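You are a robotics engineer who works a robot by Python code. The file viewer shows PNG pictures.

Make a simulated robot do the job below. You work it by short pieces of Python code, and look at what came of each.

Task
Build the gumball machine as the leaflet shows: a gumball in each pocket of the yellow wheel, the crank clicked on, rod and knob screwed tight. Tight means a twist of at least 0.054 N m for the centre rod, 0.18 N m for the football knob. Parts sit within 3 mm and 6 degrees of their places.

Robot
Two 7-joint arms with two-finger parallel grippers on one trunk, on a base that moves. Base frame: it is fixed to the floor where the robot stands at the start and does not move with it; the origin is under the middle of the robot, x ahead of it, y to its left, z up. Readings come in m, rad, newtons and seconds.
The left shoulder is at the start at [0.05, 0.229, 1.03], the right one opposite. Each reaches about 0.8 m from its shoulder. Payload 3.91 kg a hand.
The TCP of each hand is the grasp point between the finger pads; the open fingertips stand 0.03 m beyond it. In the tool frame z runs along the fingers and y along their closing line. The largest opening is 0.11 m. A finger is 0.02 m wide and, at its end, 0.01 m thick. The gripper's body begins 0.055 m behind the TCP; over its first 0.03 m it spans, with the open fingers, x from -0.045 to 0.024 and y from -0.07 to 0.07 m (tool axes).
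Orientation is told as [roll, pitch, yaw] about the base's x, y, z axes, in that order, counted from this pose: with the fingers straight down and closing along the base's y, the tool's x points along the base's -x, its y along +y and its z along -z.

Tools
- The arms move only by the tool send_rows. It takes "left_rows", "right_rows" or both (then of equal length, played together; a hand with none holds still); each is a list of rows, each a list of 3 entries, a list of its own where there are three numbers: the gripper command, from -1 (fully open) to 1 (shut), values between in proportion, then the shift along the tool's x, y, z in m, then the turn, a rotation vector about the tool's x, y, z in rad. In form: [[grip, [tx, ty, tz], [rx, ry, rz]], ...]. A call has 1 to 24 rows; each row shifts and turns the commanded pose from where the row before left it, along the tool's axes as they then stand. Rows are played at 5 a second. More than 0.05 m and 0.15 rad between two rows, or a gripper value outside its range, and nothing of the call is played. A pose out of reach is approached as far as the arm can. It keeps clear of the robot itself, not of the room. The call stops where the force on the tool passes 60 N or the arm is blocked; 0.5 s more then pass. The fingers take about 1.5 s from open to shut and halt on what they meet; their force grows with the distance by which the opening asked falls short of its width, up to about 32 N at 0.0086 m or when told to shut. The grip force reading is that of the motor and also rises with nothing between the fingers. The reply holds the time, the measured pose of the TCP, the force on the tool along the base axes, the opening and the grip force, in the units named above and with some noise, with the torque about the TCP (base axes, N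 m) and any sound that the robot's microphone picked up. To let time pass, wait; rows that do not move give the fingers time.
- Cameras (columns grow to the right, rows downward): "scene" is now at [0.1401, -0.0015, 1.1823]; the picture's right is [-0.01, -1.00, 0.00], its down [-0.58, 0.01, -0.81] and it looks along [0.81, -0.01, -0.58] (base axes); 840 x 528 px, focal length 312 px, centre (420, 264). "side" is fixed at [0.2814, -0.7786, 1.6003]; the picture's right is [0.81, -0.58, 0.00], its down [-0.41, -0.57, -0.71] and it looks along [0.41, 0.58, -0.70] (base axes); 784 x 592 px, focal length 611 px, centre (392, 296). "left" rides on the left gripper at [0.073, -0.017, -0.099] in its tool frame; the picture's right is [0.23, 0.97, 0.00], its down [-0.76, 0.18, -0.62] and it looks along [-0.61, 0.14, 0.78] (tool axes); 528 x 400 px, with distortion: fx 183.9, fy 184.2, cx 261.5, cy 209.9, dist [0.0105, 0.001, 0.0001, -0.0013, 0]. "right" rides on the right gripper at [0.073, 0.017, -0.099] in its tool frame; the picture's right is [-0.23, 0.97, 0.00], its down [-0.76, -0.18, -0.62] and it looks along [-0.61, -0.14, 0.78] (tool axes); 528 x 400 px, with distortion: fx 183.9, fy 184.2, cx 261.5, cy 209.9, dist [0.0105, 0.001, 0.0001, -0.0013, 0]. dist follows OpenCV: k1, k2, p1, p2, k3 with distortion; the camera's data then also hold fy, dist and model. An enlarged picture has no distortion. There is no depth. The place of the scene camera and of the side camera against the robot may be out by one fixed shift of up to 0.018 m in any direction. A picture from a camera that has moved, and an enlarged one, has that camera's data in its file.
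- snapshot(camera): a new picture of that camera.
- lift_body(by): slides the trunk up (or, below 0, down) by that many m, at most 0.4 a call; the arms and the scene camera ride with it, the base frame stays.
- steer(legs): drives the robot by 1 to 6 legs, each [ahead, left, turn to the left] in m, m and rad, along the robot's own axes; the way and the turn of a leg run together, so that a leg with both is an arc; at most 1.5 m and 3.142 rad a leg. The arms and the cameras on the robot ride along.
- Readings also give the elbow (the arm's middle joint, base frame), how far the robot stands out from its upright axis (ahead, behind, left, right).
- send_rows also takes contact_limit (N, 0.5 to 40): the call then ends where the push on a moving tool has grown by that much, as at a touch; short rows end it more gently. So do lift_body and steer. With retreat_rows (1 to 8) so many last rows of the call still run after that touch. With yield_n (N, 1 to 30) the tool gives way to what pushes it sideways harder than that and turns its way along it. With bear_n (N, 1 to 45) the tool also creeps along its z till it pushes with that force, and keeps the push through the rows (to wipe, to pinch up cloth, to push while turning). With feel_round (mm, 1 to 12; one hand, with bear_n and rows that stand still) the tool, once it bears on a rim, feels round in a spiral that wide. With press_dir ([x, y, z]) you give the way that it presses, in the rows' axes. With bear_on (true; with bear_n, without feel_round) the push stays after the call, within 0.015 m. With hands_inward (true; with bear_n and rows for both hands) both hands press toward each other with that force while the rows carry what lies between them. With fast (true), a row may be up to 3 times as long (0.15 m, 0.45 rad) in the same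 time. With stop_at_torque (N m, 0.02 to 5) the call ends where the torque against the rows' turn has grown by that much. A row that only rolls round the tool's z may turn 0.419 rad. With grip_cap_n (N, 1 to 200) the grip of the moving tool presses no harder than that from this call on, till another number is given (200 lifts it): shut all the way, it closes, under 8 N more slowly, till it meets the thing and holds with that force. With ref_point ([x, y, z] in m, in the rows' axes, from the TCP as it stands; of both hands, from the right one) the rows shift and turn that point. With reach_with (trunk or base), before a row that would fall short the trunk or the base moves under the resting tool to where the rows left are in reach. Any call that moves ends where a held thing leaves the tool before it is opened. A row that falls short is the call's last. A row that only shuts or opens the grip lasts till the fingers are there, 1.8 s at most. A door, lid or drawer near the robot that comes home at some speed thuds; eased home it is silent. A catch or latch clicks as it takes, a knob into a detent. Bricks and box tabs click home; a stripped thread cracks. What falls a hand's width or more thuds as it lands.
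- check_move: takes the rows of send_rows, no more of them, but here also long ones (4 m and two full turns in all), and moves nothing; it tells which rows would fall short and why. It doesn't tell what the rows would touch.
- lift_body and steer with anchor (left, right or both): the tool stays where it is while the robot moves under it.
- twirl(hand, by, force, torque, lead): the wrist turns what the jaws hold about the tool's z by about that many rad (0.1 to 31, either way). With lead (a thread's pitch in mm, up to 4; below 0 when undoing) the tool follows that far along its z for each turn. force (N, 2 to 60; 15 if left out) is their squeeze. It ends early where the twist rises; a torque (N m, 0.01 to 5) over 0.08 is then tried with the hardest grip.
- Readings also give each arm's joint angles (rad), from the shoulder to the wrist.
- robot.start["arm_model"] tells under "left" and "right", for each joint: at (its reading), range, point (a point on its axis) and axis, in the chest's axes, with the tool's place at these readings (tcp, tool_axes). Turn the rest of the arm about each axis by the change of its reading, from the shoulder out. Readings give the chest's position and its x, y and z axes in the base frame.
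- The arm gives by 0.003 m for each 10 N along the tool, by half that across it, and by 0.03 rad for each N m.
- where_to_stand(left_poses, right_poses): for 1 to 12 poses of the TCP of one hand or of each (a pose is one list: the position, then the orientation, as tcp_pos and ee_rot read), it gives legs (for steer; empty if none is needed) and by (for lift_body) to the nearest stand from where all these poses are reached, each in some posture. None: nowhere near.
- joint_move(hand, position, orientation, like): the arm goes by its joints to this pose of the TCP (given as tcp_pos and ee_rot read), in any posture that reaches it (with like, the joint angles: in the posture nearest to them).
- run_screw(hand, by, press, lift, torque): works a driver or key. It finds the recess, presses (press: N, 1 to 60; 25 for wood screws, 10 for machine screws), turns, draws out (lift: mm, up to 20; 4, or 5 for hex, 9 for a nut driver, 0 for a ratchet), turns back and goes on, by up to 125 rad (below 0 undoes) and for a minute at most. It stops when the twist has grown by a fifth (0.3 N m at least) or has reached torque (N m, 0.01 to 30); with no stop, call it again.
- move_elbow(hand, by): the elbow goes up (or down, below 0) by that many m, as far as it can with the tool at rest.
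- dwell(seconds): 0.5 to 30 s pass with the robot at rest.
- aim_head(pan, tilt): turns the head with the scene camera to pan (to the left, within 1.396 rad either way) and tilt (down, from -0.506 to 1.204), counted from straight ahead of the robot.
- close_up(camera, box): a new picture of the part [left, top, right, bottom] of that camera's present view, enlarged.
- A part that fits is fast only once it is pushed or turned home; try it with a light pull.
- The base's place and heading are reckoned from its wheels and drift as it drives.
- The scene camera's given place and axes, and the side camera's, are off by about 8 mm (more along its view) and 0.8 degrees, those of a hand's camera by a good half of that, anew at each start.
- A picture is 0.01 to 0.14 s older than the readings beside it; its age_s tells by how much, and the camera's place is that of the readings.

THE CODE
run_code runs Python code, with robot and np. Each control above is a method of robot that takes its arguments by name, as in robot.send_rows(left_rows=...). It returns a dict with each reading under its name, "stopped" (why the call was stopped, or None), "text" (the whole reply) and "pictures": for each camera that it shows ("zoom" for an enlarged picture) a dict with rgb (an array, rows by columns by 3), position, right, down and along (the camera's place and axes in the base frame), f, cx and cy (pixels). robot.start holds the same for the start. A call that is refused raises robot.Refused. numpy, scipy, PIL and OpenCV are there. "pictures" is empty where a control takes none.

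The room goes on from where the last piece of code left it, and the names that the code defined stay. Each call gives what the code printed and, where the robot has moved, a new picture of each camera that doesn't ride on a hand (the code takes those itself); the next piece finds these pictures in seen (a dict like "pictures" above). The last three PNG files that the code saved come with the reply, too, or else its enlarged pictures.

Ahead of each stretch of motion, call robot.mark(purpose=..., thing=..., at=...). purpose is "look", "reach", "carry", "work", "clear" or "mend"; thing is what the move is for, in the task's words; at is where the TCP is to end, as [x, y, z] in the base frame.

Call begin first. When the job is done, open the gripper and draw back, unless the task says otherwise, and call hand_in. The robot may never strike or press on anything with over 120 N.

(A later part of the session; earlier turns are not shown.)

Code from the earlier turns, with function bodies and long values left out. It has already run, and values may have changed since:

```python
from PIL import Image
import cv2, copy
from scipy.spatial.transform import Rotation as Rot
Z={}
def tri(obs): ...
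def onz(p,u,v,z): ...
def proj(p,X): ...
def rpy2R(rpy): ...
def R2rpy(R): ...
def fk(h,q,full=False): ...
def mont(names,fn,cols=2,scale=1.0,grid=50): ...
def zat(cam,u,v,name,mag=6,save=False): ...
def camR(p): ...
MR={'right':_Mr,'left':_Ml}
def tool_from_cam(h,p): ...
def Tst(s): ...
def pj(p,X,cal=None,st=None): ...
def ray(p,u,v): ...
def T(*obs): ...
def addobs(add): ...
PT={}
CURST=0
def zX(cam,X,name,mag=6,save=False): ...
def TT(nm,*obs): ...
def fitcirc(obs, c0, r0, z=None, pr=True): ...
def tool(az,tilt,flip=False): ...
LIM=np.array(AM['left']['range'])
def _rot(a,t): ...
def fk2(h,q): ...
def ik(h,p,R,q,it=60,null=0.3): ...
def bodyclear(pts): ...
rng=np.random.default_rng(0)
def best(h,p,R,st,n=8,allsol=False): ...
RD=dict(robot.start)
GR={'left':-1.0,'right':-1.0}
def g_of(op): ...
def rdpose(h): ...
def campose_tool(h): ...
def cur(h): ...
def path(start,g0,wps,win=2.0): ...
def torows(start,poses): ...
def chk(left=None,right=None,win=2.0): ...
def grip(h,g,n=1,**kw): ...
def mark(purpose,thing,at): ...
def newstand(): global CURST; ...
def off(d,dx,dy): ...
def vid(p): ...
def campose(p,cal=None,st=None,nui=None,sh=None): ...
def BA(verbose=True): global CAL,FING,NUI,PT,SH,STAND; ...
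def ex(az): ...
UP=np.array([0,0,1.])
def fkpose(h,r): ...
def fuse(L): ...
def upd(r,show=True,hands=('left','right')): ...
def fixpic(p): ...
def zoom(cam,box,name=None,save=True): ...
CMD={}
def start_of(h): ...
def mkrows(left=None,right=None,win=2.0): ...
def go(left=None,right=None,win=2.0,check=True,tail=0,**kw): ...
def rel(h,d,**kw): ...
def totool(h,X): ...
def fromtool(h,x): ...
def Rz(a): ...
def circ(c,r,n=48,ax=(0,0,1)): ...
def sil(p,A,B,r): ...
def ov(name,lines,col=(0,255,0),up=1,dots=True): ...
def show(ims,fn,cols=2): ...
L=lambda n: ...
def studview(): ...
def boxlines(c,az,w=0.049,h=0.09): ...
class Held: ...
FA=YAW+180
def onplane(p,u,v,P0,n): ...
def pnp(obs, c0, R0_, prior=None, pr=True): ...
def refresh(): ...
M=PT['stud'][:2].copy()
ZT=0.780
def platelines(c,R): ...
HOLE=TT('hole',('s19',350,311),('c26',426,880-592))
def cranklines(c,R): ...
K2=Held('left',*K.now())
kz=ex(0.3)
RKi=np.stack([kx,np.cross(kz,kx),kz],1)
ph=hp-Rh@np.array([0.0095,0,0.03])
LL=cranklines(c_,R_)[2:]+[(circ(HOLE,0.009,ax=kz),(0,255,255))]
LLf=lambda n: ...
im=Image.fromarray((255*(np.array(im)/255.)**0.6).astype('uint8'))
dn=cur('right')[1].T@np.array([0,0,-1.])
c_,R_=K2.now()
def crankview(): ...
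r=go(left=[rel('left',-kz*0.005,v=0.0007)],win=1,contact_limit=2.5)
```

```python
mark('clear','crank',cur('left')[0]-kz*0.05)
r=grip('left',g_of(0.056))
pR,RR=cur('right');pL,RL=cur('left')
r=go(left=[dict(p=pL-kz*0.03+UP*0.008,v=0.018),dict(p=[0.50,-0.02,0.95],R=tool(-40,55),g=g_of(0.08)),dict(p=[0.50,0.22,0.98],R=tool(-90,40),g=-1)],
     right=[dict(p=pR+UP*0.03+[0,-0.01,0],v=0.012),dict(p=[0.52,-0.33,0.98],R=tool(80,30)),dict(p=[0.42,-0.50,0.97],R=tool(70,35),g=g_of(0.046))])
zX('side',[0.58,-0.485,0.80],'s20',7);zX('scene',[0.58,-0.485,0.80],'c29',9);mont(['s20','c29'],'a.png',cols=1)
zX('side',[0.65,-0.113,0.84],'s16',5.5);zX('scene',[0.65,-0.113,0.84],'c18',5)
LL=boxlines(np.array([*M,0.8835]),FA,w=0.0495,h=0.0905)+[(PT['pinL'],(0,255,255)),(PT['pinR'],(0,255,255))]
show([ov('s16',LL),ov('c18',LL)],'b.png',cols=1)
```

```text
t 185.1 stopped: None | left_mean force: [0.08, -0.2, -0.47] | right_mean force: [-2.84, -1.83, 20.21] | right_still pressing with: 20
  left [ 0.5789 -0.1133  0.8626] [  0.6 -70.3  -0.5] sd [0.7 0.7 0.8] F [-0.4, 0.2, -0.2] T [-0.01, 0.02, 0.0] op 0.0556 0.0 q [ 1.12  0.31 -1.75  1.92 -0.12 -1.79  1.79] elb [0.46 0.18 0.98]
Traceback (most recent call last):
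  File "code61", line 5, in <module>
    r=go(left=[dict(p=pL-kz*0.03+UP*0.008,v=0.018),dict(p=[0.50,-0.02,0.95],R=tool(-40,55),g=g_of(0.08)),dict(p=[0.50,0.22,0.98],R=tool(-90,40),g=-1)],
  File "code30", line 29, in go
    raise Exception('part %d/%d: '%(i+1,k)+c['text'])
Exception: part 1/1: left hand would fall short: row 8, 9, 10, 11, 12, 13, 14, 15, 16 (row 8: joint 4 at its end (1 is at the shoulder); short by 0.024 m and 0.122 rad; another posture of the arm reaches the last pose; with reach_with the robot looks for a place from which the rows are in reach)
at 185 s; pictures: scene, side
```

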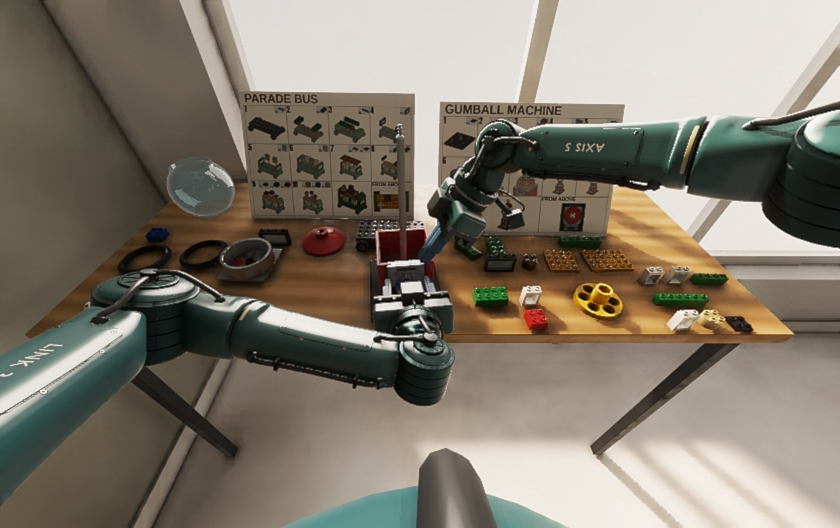

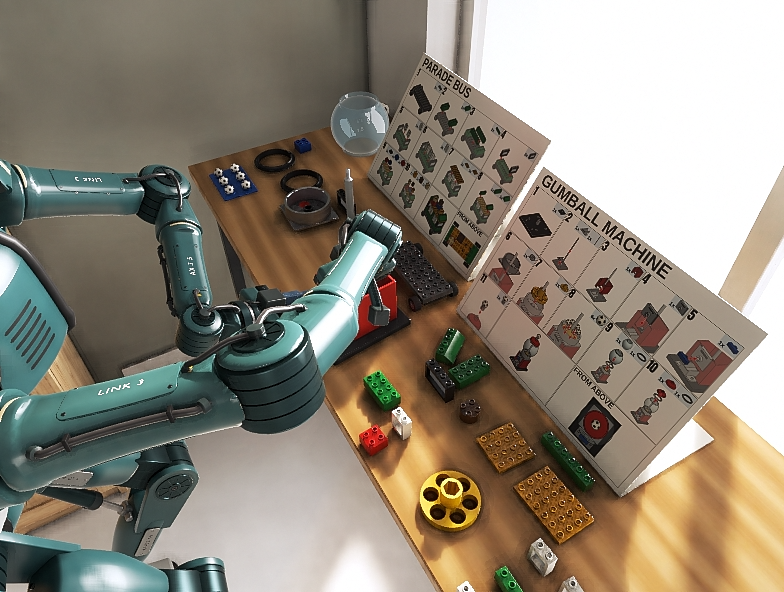

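```python
WC=PT['wheelhub'].copy()
for u,v in[(275,239),(226,295),(148,278),(121,209)]:
    d=onz(Z['sD'],u,v,ZT+0.012)-WC;print('pocket r',np.hypot(*d[:2]).round(4),'az',np.degrees(np.arctan2(d[1],d[0])).round(1))
print('pocket dia',np.linalg.norm(onz(Z['sD'],194,295,ZT+0.012)-onz(Z['sD'],259,295,ZT+0.012)))
for u,v in[(190,157),(223,160),(235,188),(214,213),(182,210),(169,181)]:
    d=onz(Z['sD'],u,v,WC[2])-WC;print('hex r',np.hypot(*d[:2]).round(4),'az',np.degrees(np.arctan2(d[1],d[0])).round(1))
print('ball dia',np.linalg.norm(onz(Z['sA'],194,335,0.794)-onz(Z['sA'],245,335,0.794)))
def boxpts(x,y,z,s=0.003):
    g=[np.linspace(a,b,max(2,int(abs(b-a)/s)+1)) for a,b in(x,y,z)];P_=np.array(np.meshgrid(*g)).reshape(3,-1).T
    on=np.zeros(len(P_),bool)
    for i,(a,b) in enumerate((x,y,z)): on|=np.isclose(P_[:,i],a)|np.isclose(P_[:,i],b)
    return P_[on]
def fingerpts(o):
    return np.vstack([boxpts((-.0095,.0095),(s*o/2,s*(o/2+.0095)),(.003,.03)) for s in(1,-1)]+[boxpts((-.01,.01),(s*o/2,s*(o/2+.0155)),(-.055,.003),0.005) for s in(1,-1)])
def bodypts(h):
    sy=1 if h=='right' else -1
    t=np.linspace(0,2*np.pi,24,endpoint=False);fl=np.vstack([np.c_[r*np.cos(t),r*np.sin(t),0*t+z] for r,z in[(.036,-.11),(.042,-.13),(.04,-.15),(.05,-.17),(.055,-.19),(.05,-.215),(.03,-.235)]])
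    return np.vstack([boxpts((-.022,.022),(-.064,.064),(-.075,-.055),0.008),boxpts((-.025,.025),(-.066,.066),(-.105,-.075),0.008),boxpts((-.048,-.025),(-.02,.02),(-.12,-.075),0.008),fl,
      boxpts((-.015,.015),(-.015,.015),(-.015,.015),0.0075)@MR[h].T+np.array([0.082,sy*0.019,-0.111])])
BP={h:bodypts(h) for h in('left','right')}
def dcyl(r,z,r0,r1,z0,z1): return np.hypot(np.maximum(np.maximum(r0-r,r-r1),0),np.maximum(np.maximum(z0-z,z-z1),0))-np.where((r>r0)&(r<r1)&(z>z0)&(z<z1),np.minimum(r1-r,z1-z),0)
def mclear(P_,balls=(),wheel=True):
    r=np.hypot(P_[:,0]-M[0],P_[:,1]-M[1]);z=P_[:,2]
    d=[dcyl(r,z,-1,0.006,0.8,1.10).min(),dcyl(r,z,0.0447,0.049,0.8,0.9178).min()]
    if wheel: d+=[dcyl(r,z,-1,0.0153,0.8,0.928).min(),dcyl(r,z,-1,0.045,0.8,0.8995).min()]
    for b in balls: d.append((np.linalg.norm(P_-b,axis=1)-0.0105).min())
    return min(d)
FP=fingerpts(0.0255);POCK={a:np.array([*M,0.898])+0.0285*ex(a+0.4) for a in(0,60,120,180,-120,-60)}
def lean(laz,th,caz):
    """hand leans toward azimuth laz by th; camera toward azimuth caz"""
    z=-(np.sin(np.radians(th))*ex(laz)+np.cos(np.radians(th))*UP);x=ex(caz)-z*(ex(caz)@z);x/=np.linalg.norm(x);return np.stack([x,np.cross(z,x),z],1)
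others=[POCK[60],POCK[-60]]
for psi in(0,30,45,60,75):
    out=[]
    for th in(20,25,30,35,40,45):
        for cz in range(0,psi+1,15):
            R=lean(psi,th,cz)
            for bx in(-0.003,0,0.003):
                for zb in np.arange(0.916,0.945,0.003):
                    b=POCK[0].copy();b[2]=zb;p=b-R@np.array([bx,0,0.0255])
                    c1=mclear(p+FP@R.T,others)
                    if c1>0.0025:
                        c2=mclear(p+BP['left']@R.T)
                        if c2>0.007: out.append((round(zb,3),th,cz,bx,round(c1*1000,1),round(c2*1000,1),round(np.degrees(np.arcsin(R[2,1])))))
                        break
    out.sort(key=lambda o:(o[0],-o[4]));print('psi',psi,[tuple(float(x) for x in o) for o in out[:6]])
```

```text
pocket r 0.0279 az -47.9
pocket r 0.0277 az -108.4
pocket r 0.0273 az -168.5
pocket r 0.0274 az 131.8
pocket dia 0.022625806341892242
hex r 0.0111 az 71.9
hex r 0.0124 az 13.2
hex r 0.0115 az -42.2
hex r 0.0111 az -107.6
hex r 0.012 az -164.4
hex r 0.0114 az 136.7
ball dia 0.02075934897499287
psi 0 [(0.919, 25.0, 0.0, 0.003, 3.1, 19.0, 0.0), (0.919, 20.0, 0.0, 0.003, 3.0, 9.4, 0.0), (0.919, 30.0, 0.0, 0.003, 2.7, 28.8, 0.0), (0.922, 35.0, 0.0, 0.003, 3.8, 38.5, 0.0), (0.922, 40.0, 0.0, 0.003, 3.8, 48.2, 0.0), (0.922, 45.0, 0.0, 0.003, 3.5, 57.6, 0.0)]
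psi 30 [(0.925, 25.0, 0.0, 0.003, 3.7, 12.9, 13.0), (0.925, 30.0, 0.0, 0.003, 3.2, 22.8, 16.0), (0.925, 40.0, 15.0, 0.0, 2.7, 46.5, 12.0), (0.925, 45.0, 15.0, 0.0, 2.7, 55.2, 15.0), (0.925, 35.0, 0.0, 0.003, 2.5, 32.9, 19.0), (0.928, 20.0, 15.0, -0.003, 3.4, 12.3, 5.0)]
psi 45 [(0.925, 25.0, 0.0, 0.003, 3.5, 12.8, 18.0), (0.925, 30.0, 0.0, 0.003, 2.7, 23.1, 22.0), (0.925, 25.0, 15.0, 0.0, 2.5, 13.7, 13.0), (0.925, 30.0, 15.0, 0.0, 2.5, 22.2, 16.0), (0.925, 35.0, 15.0, 0.0, 2.5, 31.4, 19.0), (0.928, 20.0, 15.0, -0.003, 3.5, 8.4, 10.0)]
psi 60 [(0.922, 20.0, 0.0, 0.003, 2.7, 8.3, 17.0), (0.925, 25.0, 0.0, 0.003, 3.2, 15.2, 22.0), (0.925, 30.0, 0.0, 0.003, 2.8, 18.5, 27.0), (0.928, 35.0, 0.0, 0.003, 3.3, 21.8, 31.0), (0.928, 25.0, 15.0, -0.003, 2.8, 10.7, 18.0), (0.931, 30.0, 15.0, -0.003, 3.6, 20.3, 22.0)]
psi 75 [(0.925, 30.0, 0.0, 0.003, 3.0, 7.7, 29.0), (0.928, 35.0, 0.0, 0.003, 2.8, 9.7, 34.0), (0.928, 25.0, 15.0, -0.003, 2.6, 9.4, 22.0), (0.931, 30.0, 15.0, -0.003, 3.4, 19.2, 27.0), (0.931, 35.0, 15.0, -0.003, 3.1, 26.5, 31.0), (0.931, 25.0, 0.0, 0.0, 2.8, 8.9, 24.0)]
at 185 s; pictures: none, as the robot has not moved
```

```python
def segd(a,b,c,d,n=12):
    A=a+np.outer(np.linspace(0,1,n),b-a);t=np.clip((A-c)@(d-c)/((d-c)@(d-c)),0,1);return np.linalg.norm(A-(c+np.outer(t,d-c)),axis=1).min()
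def armclear(W_):
    r0,r1=np.array([*M,0.8]),np.array([*M,1.10])
    return min(segd(W_[3],W_[5],r0,r1)-0.048,segd(W_[1],W_[3],r0,r1)-0.06,segd(W_[3],W_[3],r0,r1,1)-0.075)-0.006
def sols(h,p,R,st,n=10,sgn=None):
    A=Rz(st[2]);o=np.array([st[0],st[1],st[3]]);pc=A.T@(np.array(p)-o);Rc=A.T@R;out=[]
    for k in range(n):
        s=sgn or(-1 if h=='left' else 1)
        q0=np.array([1.5,0.5,-1.5,1.6,-1.3*s,1.2*s,0])+rng.uniform(-1,1,7)*np.array([.8,.4,.7,.3,.8,.3,2.6])
        q,e,pts=ik(h,pc,Rc,q0,30,null=0.3*(k%2))
        if e<1e-3 and bodyclear(pts)>0:
            W_=pts@A.T+o;out.append((min((q-LIM[:,0]).min(),(LIM[:,1]-q).min()),armclear(W_),q,W_[3]))
    out.sort(key=lambda o:-min(o[0],o[1]*8))
    return out
POCK={a:np.array([*M,0.898])+0.0276*ex(a+0.4) for a in(0,60,120,180,-120,-60)}
def ballpose(a,psi,th,z=0.925,cz=0):
    R=lean(a+psi,th,a+cz);b=POCK[a].copy();b[2]=z;return b-R@np.array([0.003,0,0.0255]),R
poses={'b0 +40':('left',*ballpose(0,40,25)),'b0 0':('left',*ballpose(0,0,22)),'b-60 -55':('left',*ballpose(-60,-55,25)),'b-60 +55':('left',*ballpose(-60,55,25)),'b-60 0':('left',*ballpose(-60,0,22)),
'b-120 0':('left',*ballpose(-120,0,25)),'b-120 -30':('left',*ballpose(-120,-30,25)),'b180':('left',*ballpose(180,0,25)),'b120':('left',*ballpose(120,0,25)),'b60':('left',*ballpose(60,0,25)),
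'tray':('left',[0.655,0.385,0.82],tool(-90,10)),'hop pick':('left',[0.755,0.225,0.825],tool(-120,40)),'hop high':('left',[0.66,-0.108,1.15],tool(-20,40)),'hop low':('left',[0.66,-0.108,0.92],tool(-20,40)),
'wheel pick':('right',[0.58,-0.50,0.825],tool(72,40)),'wheel high':('right',[0.672,-0.125,1.16],tool(120,40)),'wheel low':('right',[0.672,-0.125,0.93],tool(120,40)),
'ring1':('left',[0.80,0.33,0.81],tool(-30,40)),'ring high':('left',[0.665,-0.10,1.14],tool(-50,40)),'globe':('left',[1.0,0.377,0.92],tool(0,25)),'globe high':('left',[*M,1.26],tool(-40,25)),'lid':('left',[0.83,0.067,0.83],tool(-60,20))}
sts=[(0.28,-0.08,-10,1.11),(0.28,-0.08,-10,1.2),(0.31,-0.05,-20,1.15),(0.30,-0.14,-10,1.15)]
print(sts)
for k,(h,p,R) in poses.items():
    row=[]
    for st in sts:
        b=sols(h,p,R,st,n=8);row.append('   --------                   ' if not b else 'm%.2f c%.2f q7%5.1f (%.2f %5.2f %.2f)'%(b[0][0],b[0][1],b[0][2][6],*b[0][3]))
    print('%-10s'%k,' | '.join(row))
```

```text
[(0.28, -0.08, -10, 1.11), (0.28, -0.08, -10, 1.2), (0.31, -0.05, -20, 1.15), (0.3, -0.14, -10, 1.15)]
b0 +40     m0.68 c0.06 q7 -2.0 (0.66  0.22 1.17) | m0.71 c0.06 q7 -2.0 (0.67  0.22 1.20) | m0.62 c0.06 q7 -1.8 (0.73  0.24 1.18) | m0.67 c0.06 q7 -2.0 (0.66  0.22 1.16)
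b0 0       m0.35 c0.05 q7 -1.8 (0.68  0.17 1.13) | m0.47 c0.05 q7 -1.9 (0.68  0.17 1.17) | m0.57 c0.05 q7 -1.7 (0.74  0.18 1.18) | m0.41 c0.05 q7 -1.8 (0.68  0.17 1.15)
b-60 -55   m0.33 c0.00 q7 -2.5 (0.66  0.07 1.21) | m0.38 c0.01 q7 -2.4 (0.67  0.06 1.22) | m0.35 c0.00 q7 -2.2 (0.72  0.06 1.22) | m0.38 c0.01 q7 -2.3 (0.69  0.06 1.23)
b-60 +55   m0.16 c0.04 q7 -2.8 (0.68  0.14 1.08) | m0.09 c0.03 q7 -2.9 (0.66  0.14 1.10) | m0.32 c0.05 q7 -2.7 (0.74  0.16 1.11) | m0.15 c0.04 q7 -2.9 (0.69  0.15 1.12)
b-60 0     m0.25 c0.00 q7 -2.7 (0.67  0.09 1.17) | m0.27 c0.01 q7 -2.7 (0.68  0.09 1.19) | m0.30 c0.02 q7 -2.5 (0.74  0.09 1.18) | m0.27 c0.02 q7 -2.7 (0.69  0.07 1.24)
b-120 0    m0.18 c0.02 q7  2.8 (0.65  0.07 1.23) | m0.10 c0.02 q7  2.9 (0.66  0.05 1.25) |    --------                    | m0.04 c0.02 q7  3.0 (0.68  0.05 1.24)
b-120 -30  m0.01 c0.01 q7  3.0 (0.68  0.10 1.10) | m0.06 c0.02 q7  2.9 (0.67  0.11 1.11) | m0.01 c0.02 q7 -3.0 (0.72  0.06 1.24) |    --------                   
b180       m0.32 c0.06 q7  2.1 (0.67  0.16 1.18) | m0.35 c0.06 q7  2.1 (0.68  0.15 1.19) | m0.23 c0.04 q7  2.3 (0.74  0.12 1.17) | m0.10 c0.05 q7  2.0 (0.68  0.16 1.09)
b120       m0.22 c0.06 q7  0.6 (0.64  0.27 1.02) | m0.26 c0.06 q7  0.5 (0.61  0.28 1.06) | m0.06 c0.06 q7  0.9 (0.71  0.27 1.07) | m0.06 c0.06 q7  0.5 (0.60  0.27 1.03)
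b60        m0.63 c0.06 q7 -0.8 (0.65  0.28 1.10) | m0.66 c0.06 q7 -0.9 (0.65  0.27 1.18) | m0.41 c0.06 q7 -0.5 (0.70  0.28 1.07) | m0.48 c0.06 q7 -0.8 (0.62  0.26 1.07)
tray       m0.73 c0.33 q7 -1.5 (0.37  0.45 1.11) | m0.87 c0.34 q7 -1.5 (0.42  0.44 1.20) | m0.55 c0.29 q7 -1.5 (0.46  0.45 1.24) | m0.79 c0.28 q7 -1.7 (0.41  0.39 1.17)
hop pick   m0.57 c0.33 q7 -2.0 (0.54  0.39 1.08) | m0.62 c0.34 q7 -2.1 (0.56  0.37 1.12) | m0.65 c0.29 q7 -2.0 (0.57  0.43 1.11) | m0.51 c0.28 q7 -2.1 (0.54  0.34 1.09)
hop high   m0.37 c0.18 q7  1.5 (0.63  0.22 1.26) | m0.21 c0.18 q7  1.6 (0.67  0.20 1.25) | m0.20 c0.18 q7  1.8 (0.71  0.19 1.29) | m0.11 c0.17 q7  1.5 (0.67  0.19 1.20)
hop low    m0.16 c0.08 q7  1.5 (0.65  0.21 1.00) | m0.27 c0.08 q7  1.5 (0.62  0.22 1.04) | m0.10 c0.08 q7  1.7 (0.72  0.18 1.03) |    --------                   
wheel pick m0.75 c0.37 q7  1.6 (0.27 -0.62 1.10) | m0.92 c0.38 q7  1.4 (0.30 -0.62 1.15) | m0.95 c0.37 q7  1.5 (0.27 -0.59 1.10) | m0.59 c0.38 q7  1.7 (0.30 -0.68 1.13)
wheel high m0.58 c0.19 q7  1.8 (0.52 -0.44 1.28) | m0.72 c0.19 q7  1.8 (0.54 -0.46 1.32) | m0.62 c0.19 q7  1.7 (0.50 -0.42 1.32) | m0.67 c0.19 q7  2.1 (0.58 -0.48 1.26)
wheel low  m0.69 c0.08 q7  2.0 (0.55 -0.47 1.06) | m0.64 c0.08 q7  1.9 (0.53 -0.46 1.07) | m0.67 c0.08 q7  1.9 (0.53 -0.45 1.08) | m0.68 c0.08 q7  2.1 (0.58 -0.49 1.05)
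ring1      m0.85 c0.33 q7 -0.6 (0.44  0.44 1.11) | m0.98 c0.34 q7 -0.7 (0.44  0.43 1.12) | m0.69 c0.29 q7  0.4 (0.54  0.43 1.21) | m0.35 c0.28 q7 -1.2 (0.46  0.38 1.14)
ring high  m0.32 c0.18 q7  0.9 (0.66  0.25 1.15) | m0.17 c0.17 q7  0.8 (0.65  0.23 1.11) | m0.10 c0.18 q7  1.2 (0.73  0.24 1.19) | m0.10 c0.18 q7  0.8 (0.64  0.25 1.15)
globe      m0.47 c0.31 q7 -0.2 (0.63  0.31 1.13) | m0.21 c0.30 q7 -0.4 (0.65  0.27 1.16) | m0.97 c0.29 q7  0.1 (0.62  0.40 1.12) | m0.10 c0.24 q7 -0.5 (0.66  0.23 1.12)
globe high m0.37 c0.28 q7  0.8 (0.59  0.21 1.31) | m0.60 c0.29 q7  0.9 (0.59  0.24 1.40) | m0.36 c0.28 q7  1.1 (0.67  0.22 1.34) | m0.46 c0.27 q7  0.8 (0.59  0.22 1.34)
lid        m0.85 c0.21 q7 -0.2 (0.59  0.34 1.04) | m0.99 c0.21 q7 -0.3 (0.59  0.32 1.08) | m0.62 c0.21 q7 -0.1 (0.60  0.35 0.98) | m0.82 c0.21 q7 -0.3 (0.57  0.31 1.05)
at 185 s; pictures: none, as the robot has not moved
```

```python
print('window top corners',[onz(Z['s2'],u,v-592,ZT+0.0384) for u,v in[(620,745),(722,868),(775,845)]],onz(Z['s2'],729,977-592,ZT))
print(T(('s2',656,738-592),('c2',510,69)),T(('s2',735,830-592),('c2',660,77)))
HC,hr=fitcirc([('c2',[(244,222),(450,120),(567,178),(350,275)]),('s2',[(217,834-592),(390,722-592),(553,805-592),(380,917-592)])],[0.76,0.21,0.82],0.046)
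hq=[T(('c2',*a),('s2',b[0],b[1]-592))[0] for a,b in[((186,360),(164,861)),((524,398),(288,1062)),((644,213),(636,958))]];print(hq,T(('c2',419,254),('s2',394,881-592)))
a1=np.degrees(np.arctan2(*(hq[0]-hq[1])[[1,0]]));a2=np.degrees(np.arctan2(*(hq[2]-hq[1])[[1,0]]))+90;print(a1,a2)
top=Image.new('RGB',(1,1))
def topview(p,x0,x1,y0,y1,z,s=1500):
    X,Y=np.meshgrid(np.arange(x1,x0,-1/s),np.arange(y1,y0,-1/s),indexing='ij');uv=pj(p,np.stack([X,Y,0*X+z],-1)).astype('float32')
    return Image.fromarray(cv2.remap(p['rgb'],uv[...,0],uv[...,1],cv2.INTER_LINEAR))
for nm,(u,v) in dict(white=(684,320),green6L=(655,300),green6R=(708,300),grey1=(652,277),red=(537,320),white2=(531,297)).items():
    pp_=dict(seen['scene']);pp_['cam']='scene';pp_['stand']=CURST;print(nm,onz(pp_,u,v,ZT+0.015))
```

```text
window top corners [array([0.8301, 0.2048, 0.8184]), array([0.8217, 0.1407, 0.8184]), array([0.8387, 0.1409, 0.8184])] [0.8231 0.1433 0.78  ]
(array([0.8374, 0.1974, 0.8214]), array([0.0003, 0.0003])) (array([0.8319, 0.1498, 0.8213]), array([0.0002, 0.0002]))
circle c [0.7598 0.2106 0.821 ] dia 0.0893 res [ 0.1 -0.2  0.1 -0.2  0.3 -0.1  0.3 -0.2]
[array([0.7188, 0.2674, 0.791 ]), array([0.703 , 0.1705, 0.7896]), array([0.8002, 0.1529, 0.7911])] (array([0.7598, 0.2105, 0.8005]), array([0.0004, 0.0004]))
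80.70407848689915 79.7542419497178
white [ 0.5128 -0.6127  0.795 ]
green6L [ 0.5633 -0.5918  0.795 ]
green6R [ 0.552  -0.6958  0.795 ]
grey1 [ 0.6228 -0.6283  0.795 ]
red [ 0.5424 -0.3436  0.795 ]
white2 [ 0.5968 -0.3538  0.795 ]
at 185 s; pictures: none, as the robot has not moved
```

```python
S3=(0.275,-0.06,-14,1.11)
def gpose(C,R,d,bx=0): return np.array(C,float)-R@np.array([bx,0,d])
for k,(h,p,R) in {'hop pick':('left',gpose([*HC[:2],0.812],tool(-75,40),0.016),tool(-75,40)),'hop high':('left',gpose([*M,1.145],tool(25,40),0.016),tool(25,40)),'hop low':('left',gpose([*M,0.908],tool(25,40),0.016),tool(25,40)),
 'wheel pick':('right',gpose([*WC[:2],0.8105],tool(45,40),0.02),tool(45,40)),'wheel high':('right',gpose([*M,1.145],tool(93.4,40),0.02),tool(93.4,40)),'wheel low':('right',gpose([*M,0.918],tool(93.4,40),0.02),tool(93.4,40)),
 'b-120a':('left',*ballpose(-120,-50,25)),'b-120b':('left',*ballpose(-120,-45,25,0.928,-15)),'b-60':('left',*ballpose(-60,55,25)),'b-60b':('left',*ballpose(-60,45,25,0.928,15))}.items():
    b=sols(h,p,R,S3,n=10);print(k,[('m%.2f c%.2f'%x[:2],x[2].round(1),x[3].round(2)) for x in b[:1]])
# hover poses as seen from the present stand
now=np.array([0.0985+0.002,-0.0701,0]);dth=-14-(-9.7)
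def back(p,R): return now+Rz(-dth)@(np.array(p)-[S3[0],S3[1],0]),Rz(-dth)@R
RhL=tool(-75,40);pl,Rl=back(gpose([*HC[:2],0.812],RhL,0.016+0.05)+UP*0.08,RhL)
RhR=tool(45,40);pr_,Rr2=back(gpose([*WC[:2],0.8105],RhR,0.02+0.03)+UP*0.09,RhR);print(pl,pr_)
pR,RR=cur('right');pL,RL=cur('left')
r=go(left=[dict(p=pL-kz*0.028+UP*0.008,v=0.018),dict(p=[0.565,0.04,0.93],R=tool(-30,50),g=g_of(0.08)),dict(p=pl,R=Rl,g=-1)],
     right=[dict(p=pR+UP*0.03+[0,-0.01,0],v=0.012),dict(p=[0.53,-0.32,0.97],R=tool(75,32)),dict(p=pr_,R=Rr2,g=g_of(0.046))])
zX('side',[0.65,-0.113,0.84],'s16',5.5);zX('scene',[0.65,-0.113,0.84],'c18',5)
LL=boxlines(np.array([*M,0.8835]),FA,w=0.0495,h=0.0905)+[(PT['pinL'],(0,255,255)),(PT['pinR'],(0,255,255))]
show([ov('s16',LL),ov('c18',LL)],'b.png',cols=1)
```

```text
hop pick [('m0.75 c0.33', array([-0.3,  1.4, -0. ,  1.8,  2. , -0.9, -1.2]), array([0.46, 0.44, 1.05]))]
hop high [('m0.26 c0.19', array([ 2.5,  0.1, -1.8,  1.8,  1.9, -1.7,  2.1]), array([0.57, 0.13, 1.35]))]
hop low [('m0.34 c0.03', array([ 1.9,  0. , -2. ,  2. ,  1.4, -1.7,  2.6]), array([0.66, 0.07, 1.2 ]))]
wheel pick [('m0.60 c0.38', array([ 1.4,  1.6, -1.9,  1.9, -1.1,  0.7,  2.1]), array([ 0.21, -0.6 ,  1.1 ]))]
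wheel high [('m0.73 c0.19', array([ 2.2,  0.4, -1.8,  1.6, -0.5,  1.2,  2.3]), array([ 0.47, -0.46,  1.27]))]
wheel low [('m0.71 c0.08', array([ 1.7,  0.5, -1.8,  1.8, -1. ,  0.8,  2.3]), array([ 0.51, -0.49,  1.14]))]
b-120a [('m0.01 c0.06', array([ 2.6, -0.2, -2.4,  2. ,  2.1, -0.7,  3. ]), array([0.52, 0.03, 1.36]))]
b-120b [('m0.17 c0.03', array([ 1.7,  0.2, -1.6,  2. ,  1.3, -1.8,  2.8]), array([0.69, 0.12, 1.15]))]
b-60 [('m0.18 c0.04', array([ 1.5,  0.3, -1.4,  1.4,  1.9, -1.8, -2.8]), array([0.69, 0.14, 1.09]))]
b-60b [('m0.26 c0.04', array([ 1.9,  0.2, -2. ,  1.4,  2.4, -1.5, -2.7]), array([0.67, 0.12, 1.2 ]))]
[0.5496 0.2761 0.9426] [ 0.4159 -0.4961  0.9388]
14 rows t 188.8 stopped: None | 
  left [0.5507 0.2761 0.9405] [ -0.5 -40.1 -70.4] sd [0.2 0.6 0.2] F [0.5, 0.1, -0.1] T [0.0, 0.02, -0.01] op 0.109 0.2 q [ 1.57  1.71 -1.64  1.82  2.17 -1.13 -1.12] elb [0.21 0.46 1.11]
  right [ 0.416  -0.4944  0.9315] [  0.1 -39.4  49.3] sd [0.6 0.1 0.2] F [0.7, 0.2, 0.3] T [-0.03, -0.04, -0.05] op 0.0464 0.1 q [ 1.97  1.71 -2.04  2.   -1.14  1.04  2.26] elb [ 0.04 -0.61  1.09]
b.png cell 840 592
at 189 s; pictures: scene, side, b.png
```

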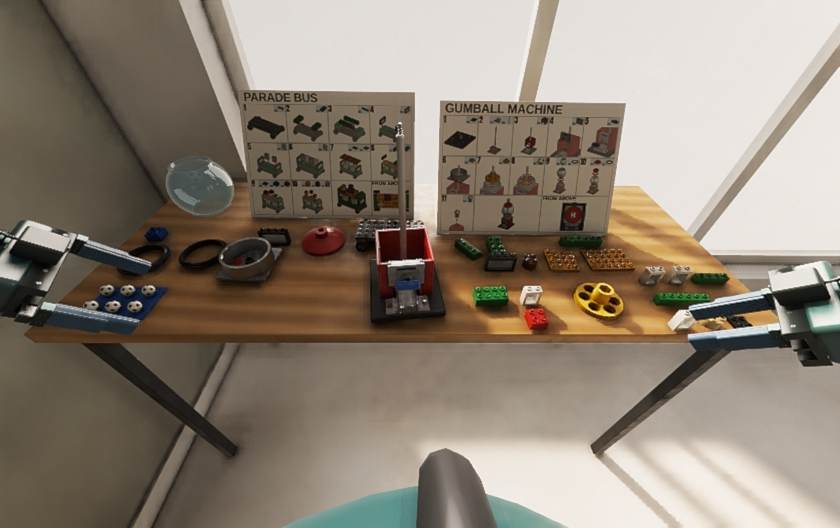

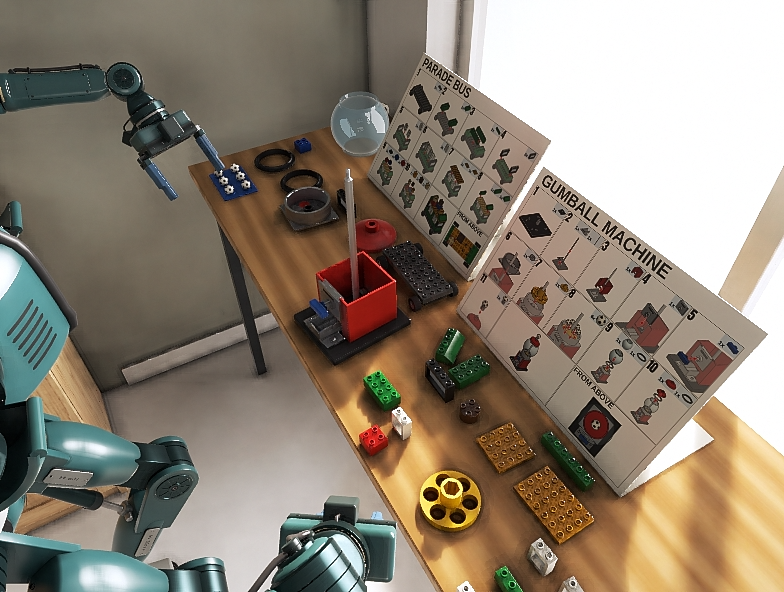

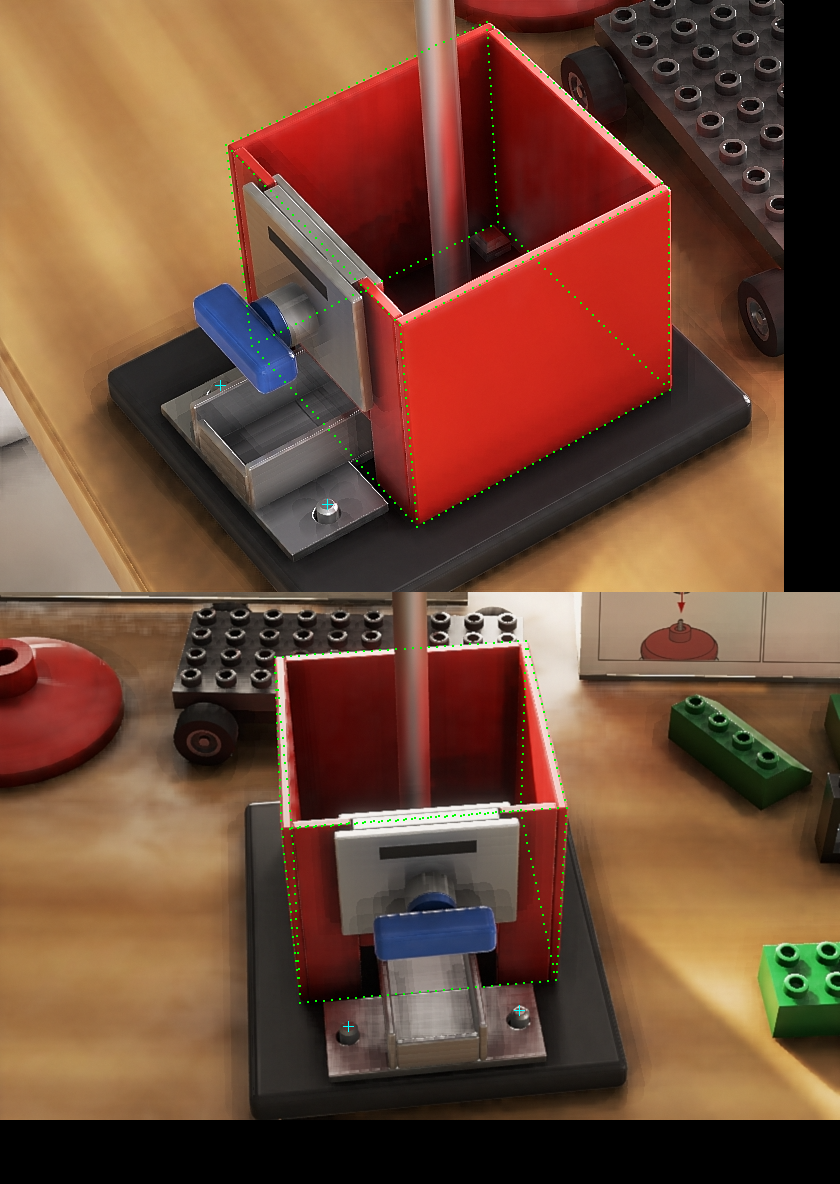

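```python
mark('reach','grey hopper',[*HC[:2],0.825])
r=robot.steer(legs=[[0.170,0.046,-0.075]]);newstand();CMD.clear();upd(r);print(r['robot x, y, heading'],r['chest position'])
r=robot.aim_head(pan=0.3,tilt=0.8);upd(r,False)
zX('scene',[0.66,-0.113,0.85],'c30',4);zX('scene',[0.68,-0.52,0.80],'c31',4);mont(['c30','c31'],'a.png',cols=1)
zX('scene',[0.72,0.33,0.80],'c32',4);zX('left',HC,'l20',2);mont(['c32','l20'],'b.png',cols=1)
```

```text
t 190.6 stopped: None | 
  left [0.7509 0.2515 0.9411] [ -0.5 -40.1 -74.8] sd [0.2 0.4 1. ] F [0.1, 1.0, 0.5] T [0.01, -0.01, -0.02] op 0.109 0.1 q [ 1.57  1.71 -1.64  1.82  2.17 -1.13 -1.11] elb [0.43 0.46 1.1 ]
  right [ 0.5584 -0.5067  0.9318] [  0.1 -39.3  44.9] sd [0.3 0.5 0.4] F [-0.7, 0.2, 0.3] T [0.03, 0.01, -0.01] op 0.0464 0.1 q [ 1.97  1.71 -2.04  2.   -1.14  1.04  2.26] elb [ 0.17 -0.59  1.09]
[0.2734, -0.0598, -0.25] [0.273, -0.0597, 1.1106]
a.png ['c30', 'c31'] cell 840 528
b.png ['c32', 'l20'] cell 840 528
at 192 s; pictures: scene, side, a.png, b.png
```

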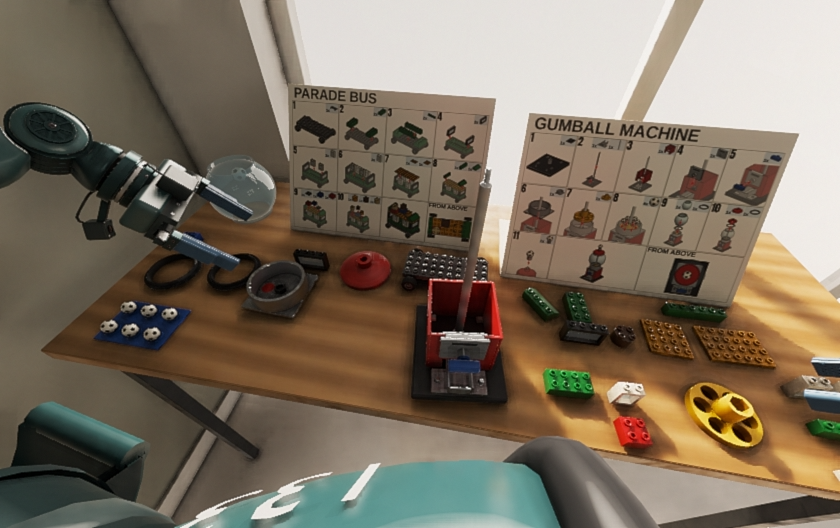

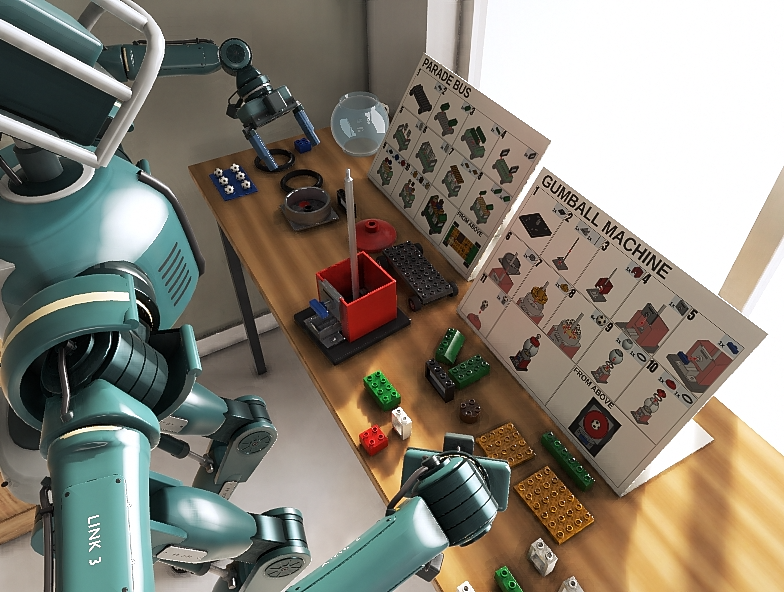

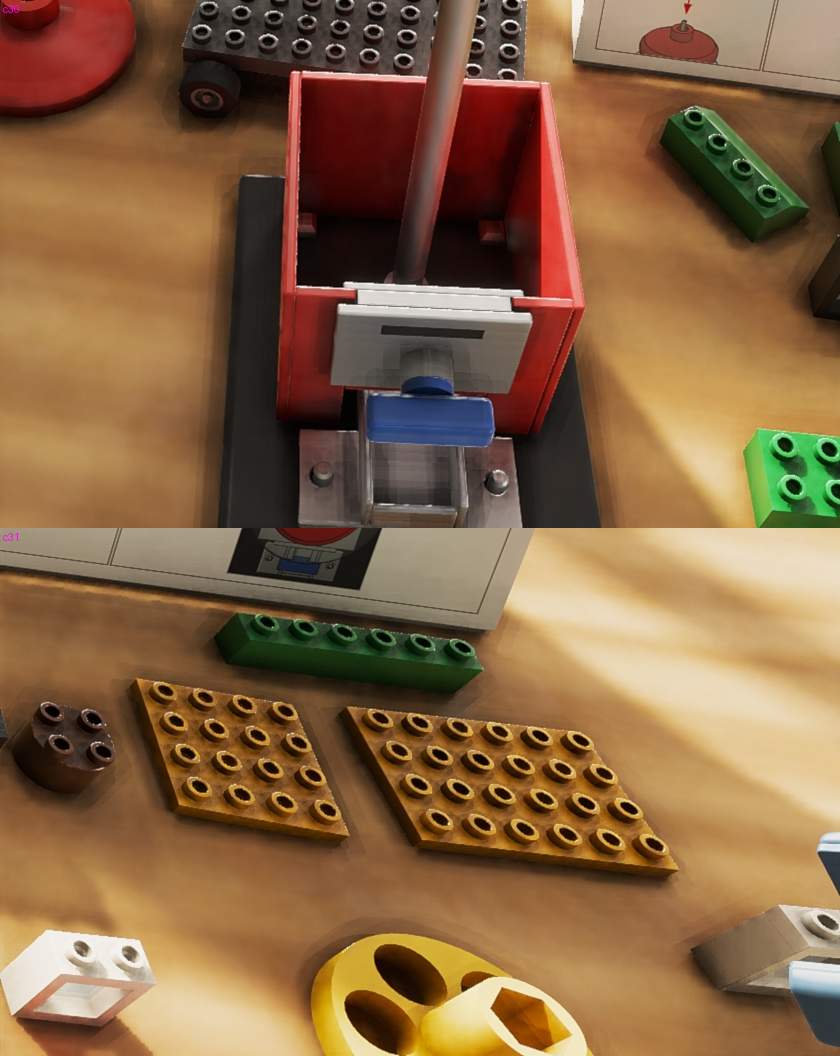

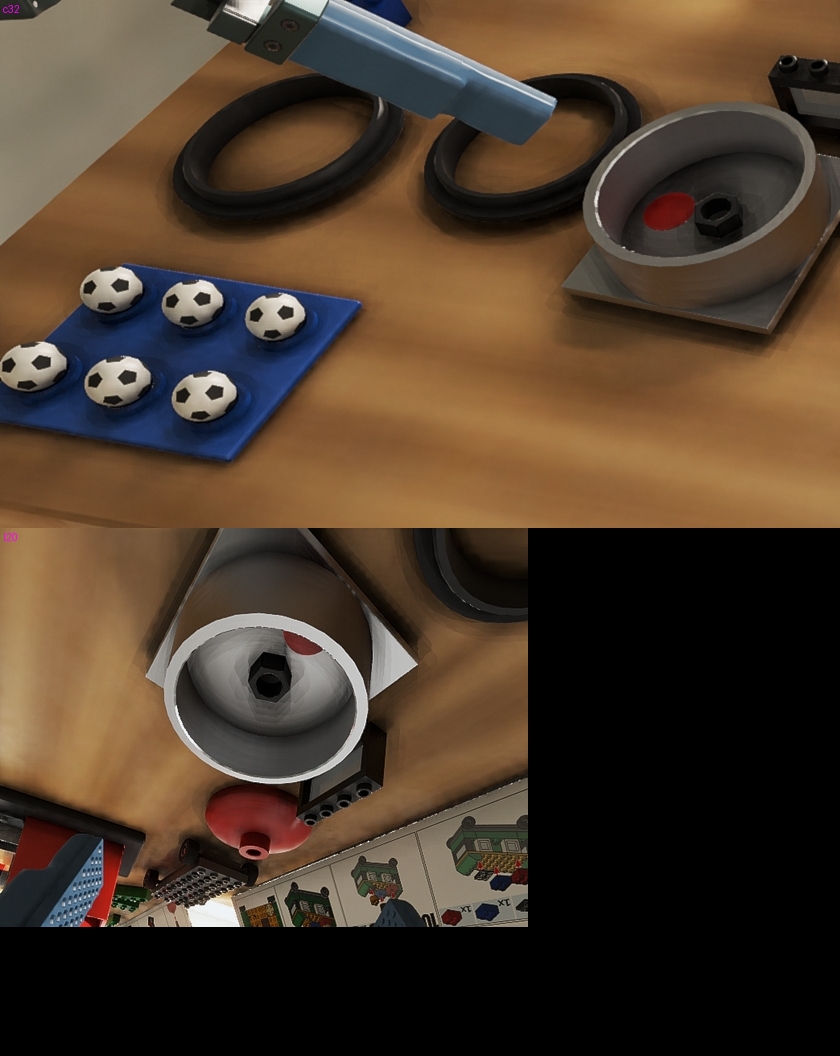

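```python
addobs({'c30':dict(pinL=(323,468),pinR=(500,477)),
'c31':off(dict(g6=(462,648),g2=(305,628),oBL=(379,717),oBR=(579,740),oFL=(440,820),oFR=(654,845),wheelhub=(529,1019)),0,528),
'c32':dict(ball1=(33,366),ball3=(205,396),ball4=(112,290),ball6=(275,316),hex=(716,209),hFR=(769,328),hFL=(563,287)),
'l20':off(dict(hex=(269,685),hFR=(146,677),hBL=(418,665)),0,528),'c2':dict(hFL=(186,360),hFR=(524,398),hex=(419,254)),'s2':dict(hFL=(164,861-592),hFR=(288,1062-592),hex=(394,881-592))})
BA(['pinL','pinR','stud','hex','hFL','hFR','wheelhub','ball1','ball3','ball4','ball6'])
M=PT['stud'][:2].copy();HC=PT['hex'].copy()
hb=onz(Z['l20'],418,665-528,PT['hFL'][2]);print(hb,(hb+PT['hFR'])/2)
a1=np.degrees(np.arctan2(*(PT['hFL']-PT['hFR'])[[1,0]]));a2=np.degrees(np.arctan2(*(hb-PT['hFR'])[[1,0]]))+45;print(a1,a2)
```

```text
rms 0.454 fing [ 9.5229  0.6324 29.9722] shift [-2.7087  2.7109 -7.7495]
scene [  0.1  -4.2  -7.7   4.    9.4 -10.9] +- [4.7 2.4 2.2 1.5 1.1 0.9]
side [-4.3  3.8  7.4  1.4 -0.5 11.1] +- [2.2 1.3 1.7 1.2 1.9 1.1]
left [-2.9 -3.   3.8 -2.2  0.7  1. ] +- [0.4 0.5 0.6 1.8 1.5 1.4]
right [-4.5  2.  -5.6  8.  -2.1 -4.8] +- [0.5 0.6 0.7 1.9 1.5 1.4]
stand 1 [ 1.4 -0.5 -0.6] [0.7 0.7 0.9]
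stand 2 [ 2.1 -0.3 -0.8] [1.1 1.1 1.5]
stand 3 [ 2.5 -0.4 -2.2] [0.7 1.  1.1]
  res bBL lA [-0.4  0.8]
  res ball6 lB [1.2 0.2]
  res peg r5 [-0.3  1.1]
  res wheelhub c31 [0.9 0.4]
  res fright cF [-0.3 -0.9]
pinL [ 0.6015 -0.0816  0.8024] [0.6 0.4 0.7]
pinR [ 0.6021 -0.1457  0.8024] [0.7 0.4 0.7]
stud [ 0.6729 -0.1131  0.8254] [0.7 0.5 0.7]
hex [0.7597 0.2106 0.8005] [0.8 0.6 0.7]
hFL [0.7186 0.2672 0.7912] [0.9 0.8 0.9]
hFR [0.7025 0.1698 0.7905] [0.7 0.6 0.8]
wheelhub [ 0.5807 -0.4857  0.8202] [0.9 0.8 0.7]
ball1 [0.6635 0.4648 0.7937] [0.8 0.7 0.7]
ball3 [0.654  0.3854 0.7938] [0.8 0.7 0.7]
ball4 [0.7033 0.4601 0.7937] [0.8 0.7 0.7]
ball6 [0.6937 0.3807 0.7939] [0.8 0.7 0.7]
[0.8173 0.2512 0.7912] [0.7599 0.2105 0.7908]
80.62587507583665 80.34048743147306
at 192 s; pictures: none, as the robot has not moved
```

```python
Rh=tool(-75,40);gp=gpose([*HC[:2],0.8105],Rh,0.016)
r=go(left=[dict(p=gp-Rh[:,2]*0.02+UP*0.025,R=Rh,v=0.035),dict(p=gp,v=0.014)],tail=1)
print(totool('left',[*HC[:2],0.8105]),'low',fromtool('left',[0.01,0,0.03]))
r=grip('left',1.0,grip_cap_n=200)
def hoplines(c,R):
    # c: centre of the plate's top face
    q=np.array([c+R@np.array([a*0.0492,b*0.0492,0]) for a,b in[(1,1),(1,-1),(-1,-1),(-1,1),(1,1)]]);z=R[:,2]
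    return [q,circ(c+z*0.0302,0.0447,ax=z),circ(c+z*0.0302,0.0492,ax=z),circ(c+z*0.0097,0.007,ax=z)]
Hh=Held('left',[*HC[:2],0.7908],Rz(80.5));print(Hh.c)
zX('left',HC,'l21',1.7);zX('scene',HC,'c33',5.5)
show([ov('l21',hoplines(*Hh.now()),up=1.32),ov('c33',hoplines(*Hh.now()))],'a.png',cols=1)
```

```text
9 rows t 194.4 stopped: None | 
  left [0.7571 0.2216 0.8242] [ -0.4 -40.1 -75. ] sd [0.4 0.7 1.5] F [0.8, 0.0, 0.0] T [0.03, 0.0, 0.02] op 0.109 0.1 q [ 1.37  1.56 -1.82  1.76  2.24 -0.78 -1.3 ] elb [0.47 0.44 1.1 ]
[ 0.0002 -0.0002  0.0178] low [0.7599 0.2103 0.7948]
t 195.4 stopped: None | left_mean force: [0.12, -0.11, 0.34] | right_mean force: [-0.26, -0.21, 0.17]
  left [0.7573 0.2217 0.8251] [  0.3 -40.2 -75.4] sd [0.3 0.6 0.4] F [0.5, 0.6, 0.3] T [0.09, 0.12, -0.01] op 0.0986 31.6 q [ 1.36  1.57 -1.82  1.77  2.24 -0.77 -1.31] elb [0.47 0.45 1.1 ]
[ 0.0134 -0.0007  0.0335]
a.png cell 840 528
at 195 s; pictures: scene, side, a.png
```

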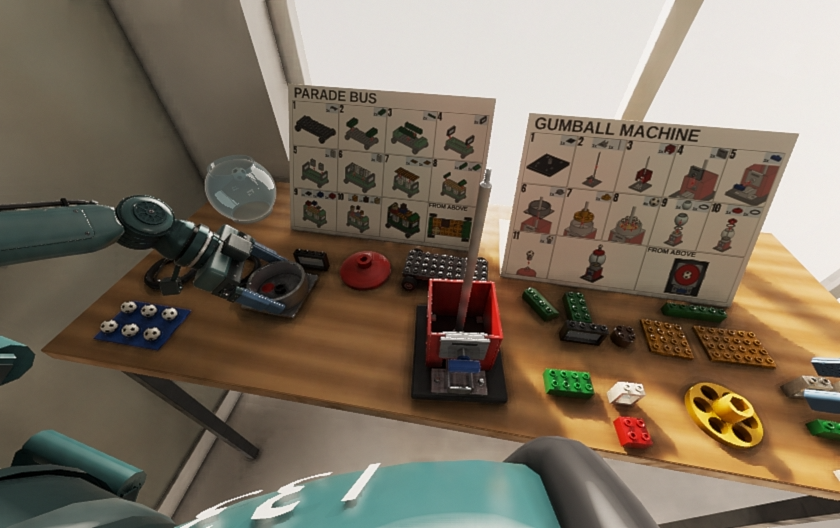

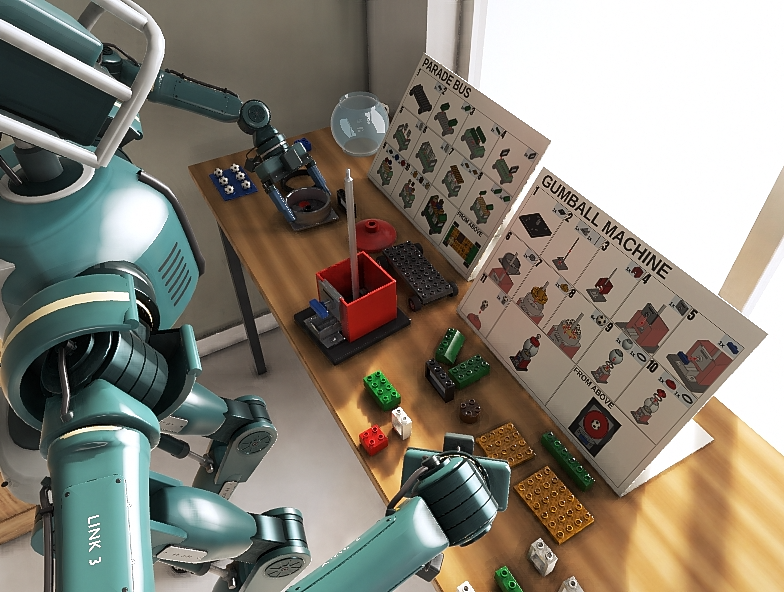

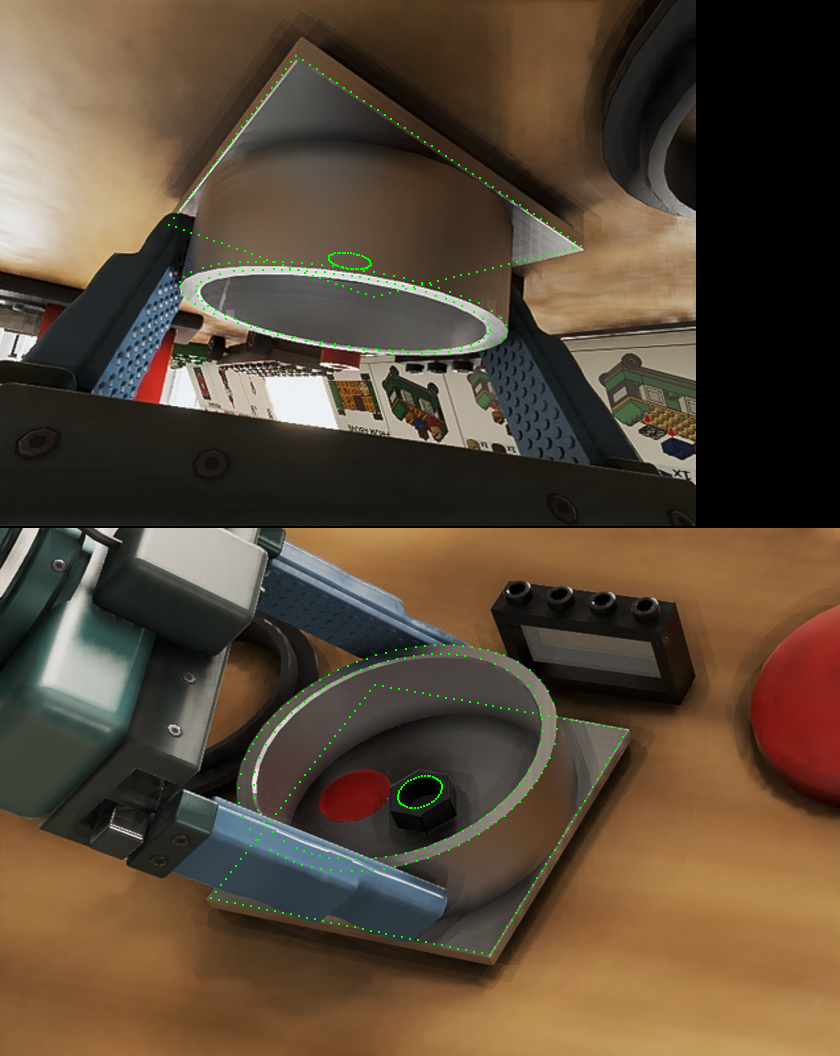

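```python
Hh.c[1]=-0.0001
RF=Rz(180.4)
mark('carry','grey hopper',Hh.wp([*M,0.8875],RF)['p'])
c_,R_=Hh.now()
W=[Hh.wp(c_+UP*0.06,R_,v=0.025),Hh.wp([0.75,0.13,1.02],Rz(115)),Hh.wp([0.72,0.02,1.135],Rz(150)),Hh.wp([*M,1.135],RF,v=0.03),Hh.wp([*M,1.110],RF,v=0.015)]
r=go(left=W,tail=1)
c_,R_=Hh.now();print(c_,np.degrees(Rot.from_matrix(R_@RF.T).as_rotvec()))
def rodlines(n,z0=0.95,z1=1.082): return [(l,(0,255,255)) for l in sil(Z[n],[*M,z0],[*M,z1],0.006)]
zX('side',[*M,1.10],'s21',5);zX('scene',[*M,1.10],'c34',2.2);zX('left',[*M,1.10],'l22',1.6)
LL=hoplines(np.array([*M,c_[2]]),RF)
show([ov('s21',LL+rodlines('s21')),ov('c34',LL+rodlines('c34'))],'a.png',cols=1);show([ov('l22',LL+rodlines('l22'),up=1.4)],'b.png',cols=1)
```

```text
22 rows t 199.9 stopped: None | 
  left [ 0.6634 -0.1181  1.1428] [  0.3 -40.1  24.3] sd [0.4 0.3 0.8] F [-0.1, 0.1, -2.8] T [0.0, 0.03, 0.01] op 0.0986 31.7 q [ 2.45  0.14 -1.8   1.83  1.84 -1.74  2.17] elb [0.58 0.13 1.34]
[ 0.6737 -0.1134  1.1085] [-0.0263  0.1462 -0.1493]
a.png cell 840 592
b.png cell 739 558
at 200 s; pictures: scene, side, a.png, b.png
```

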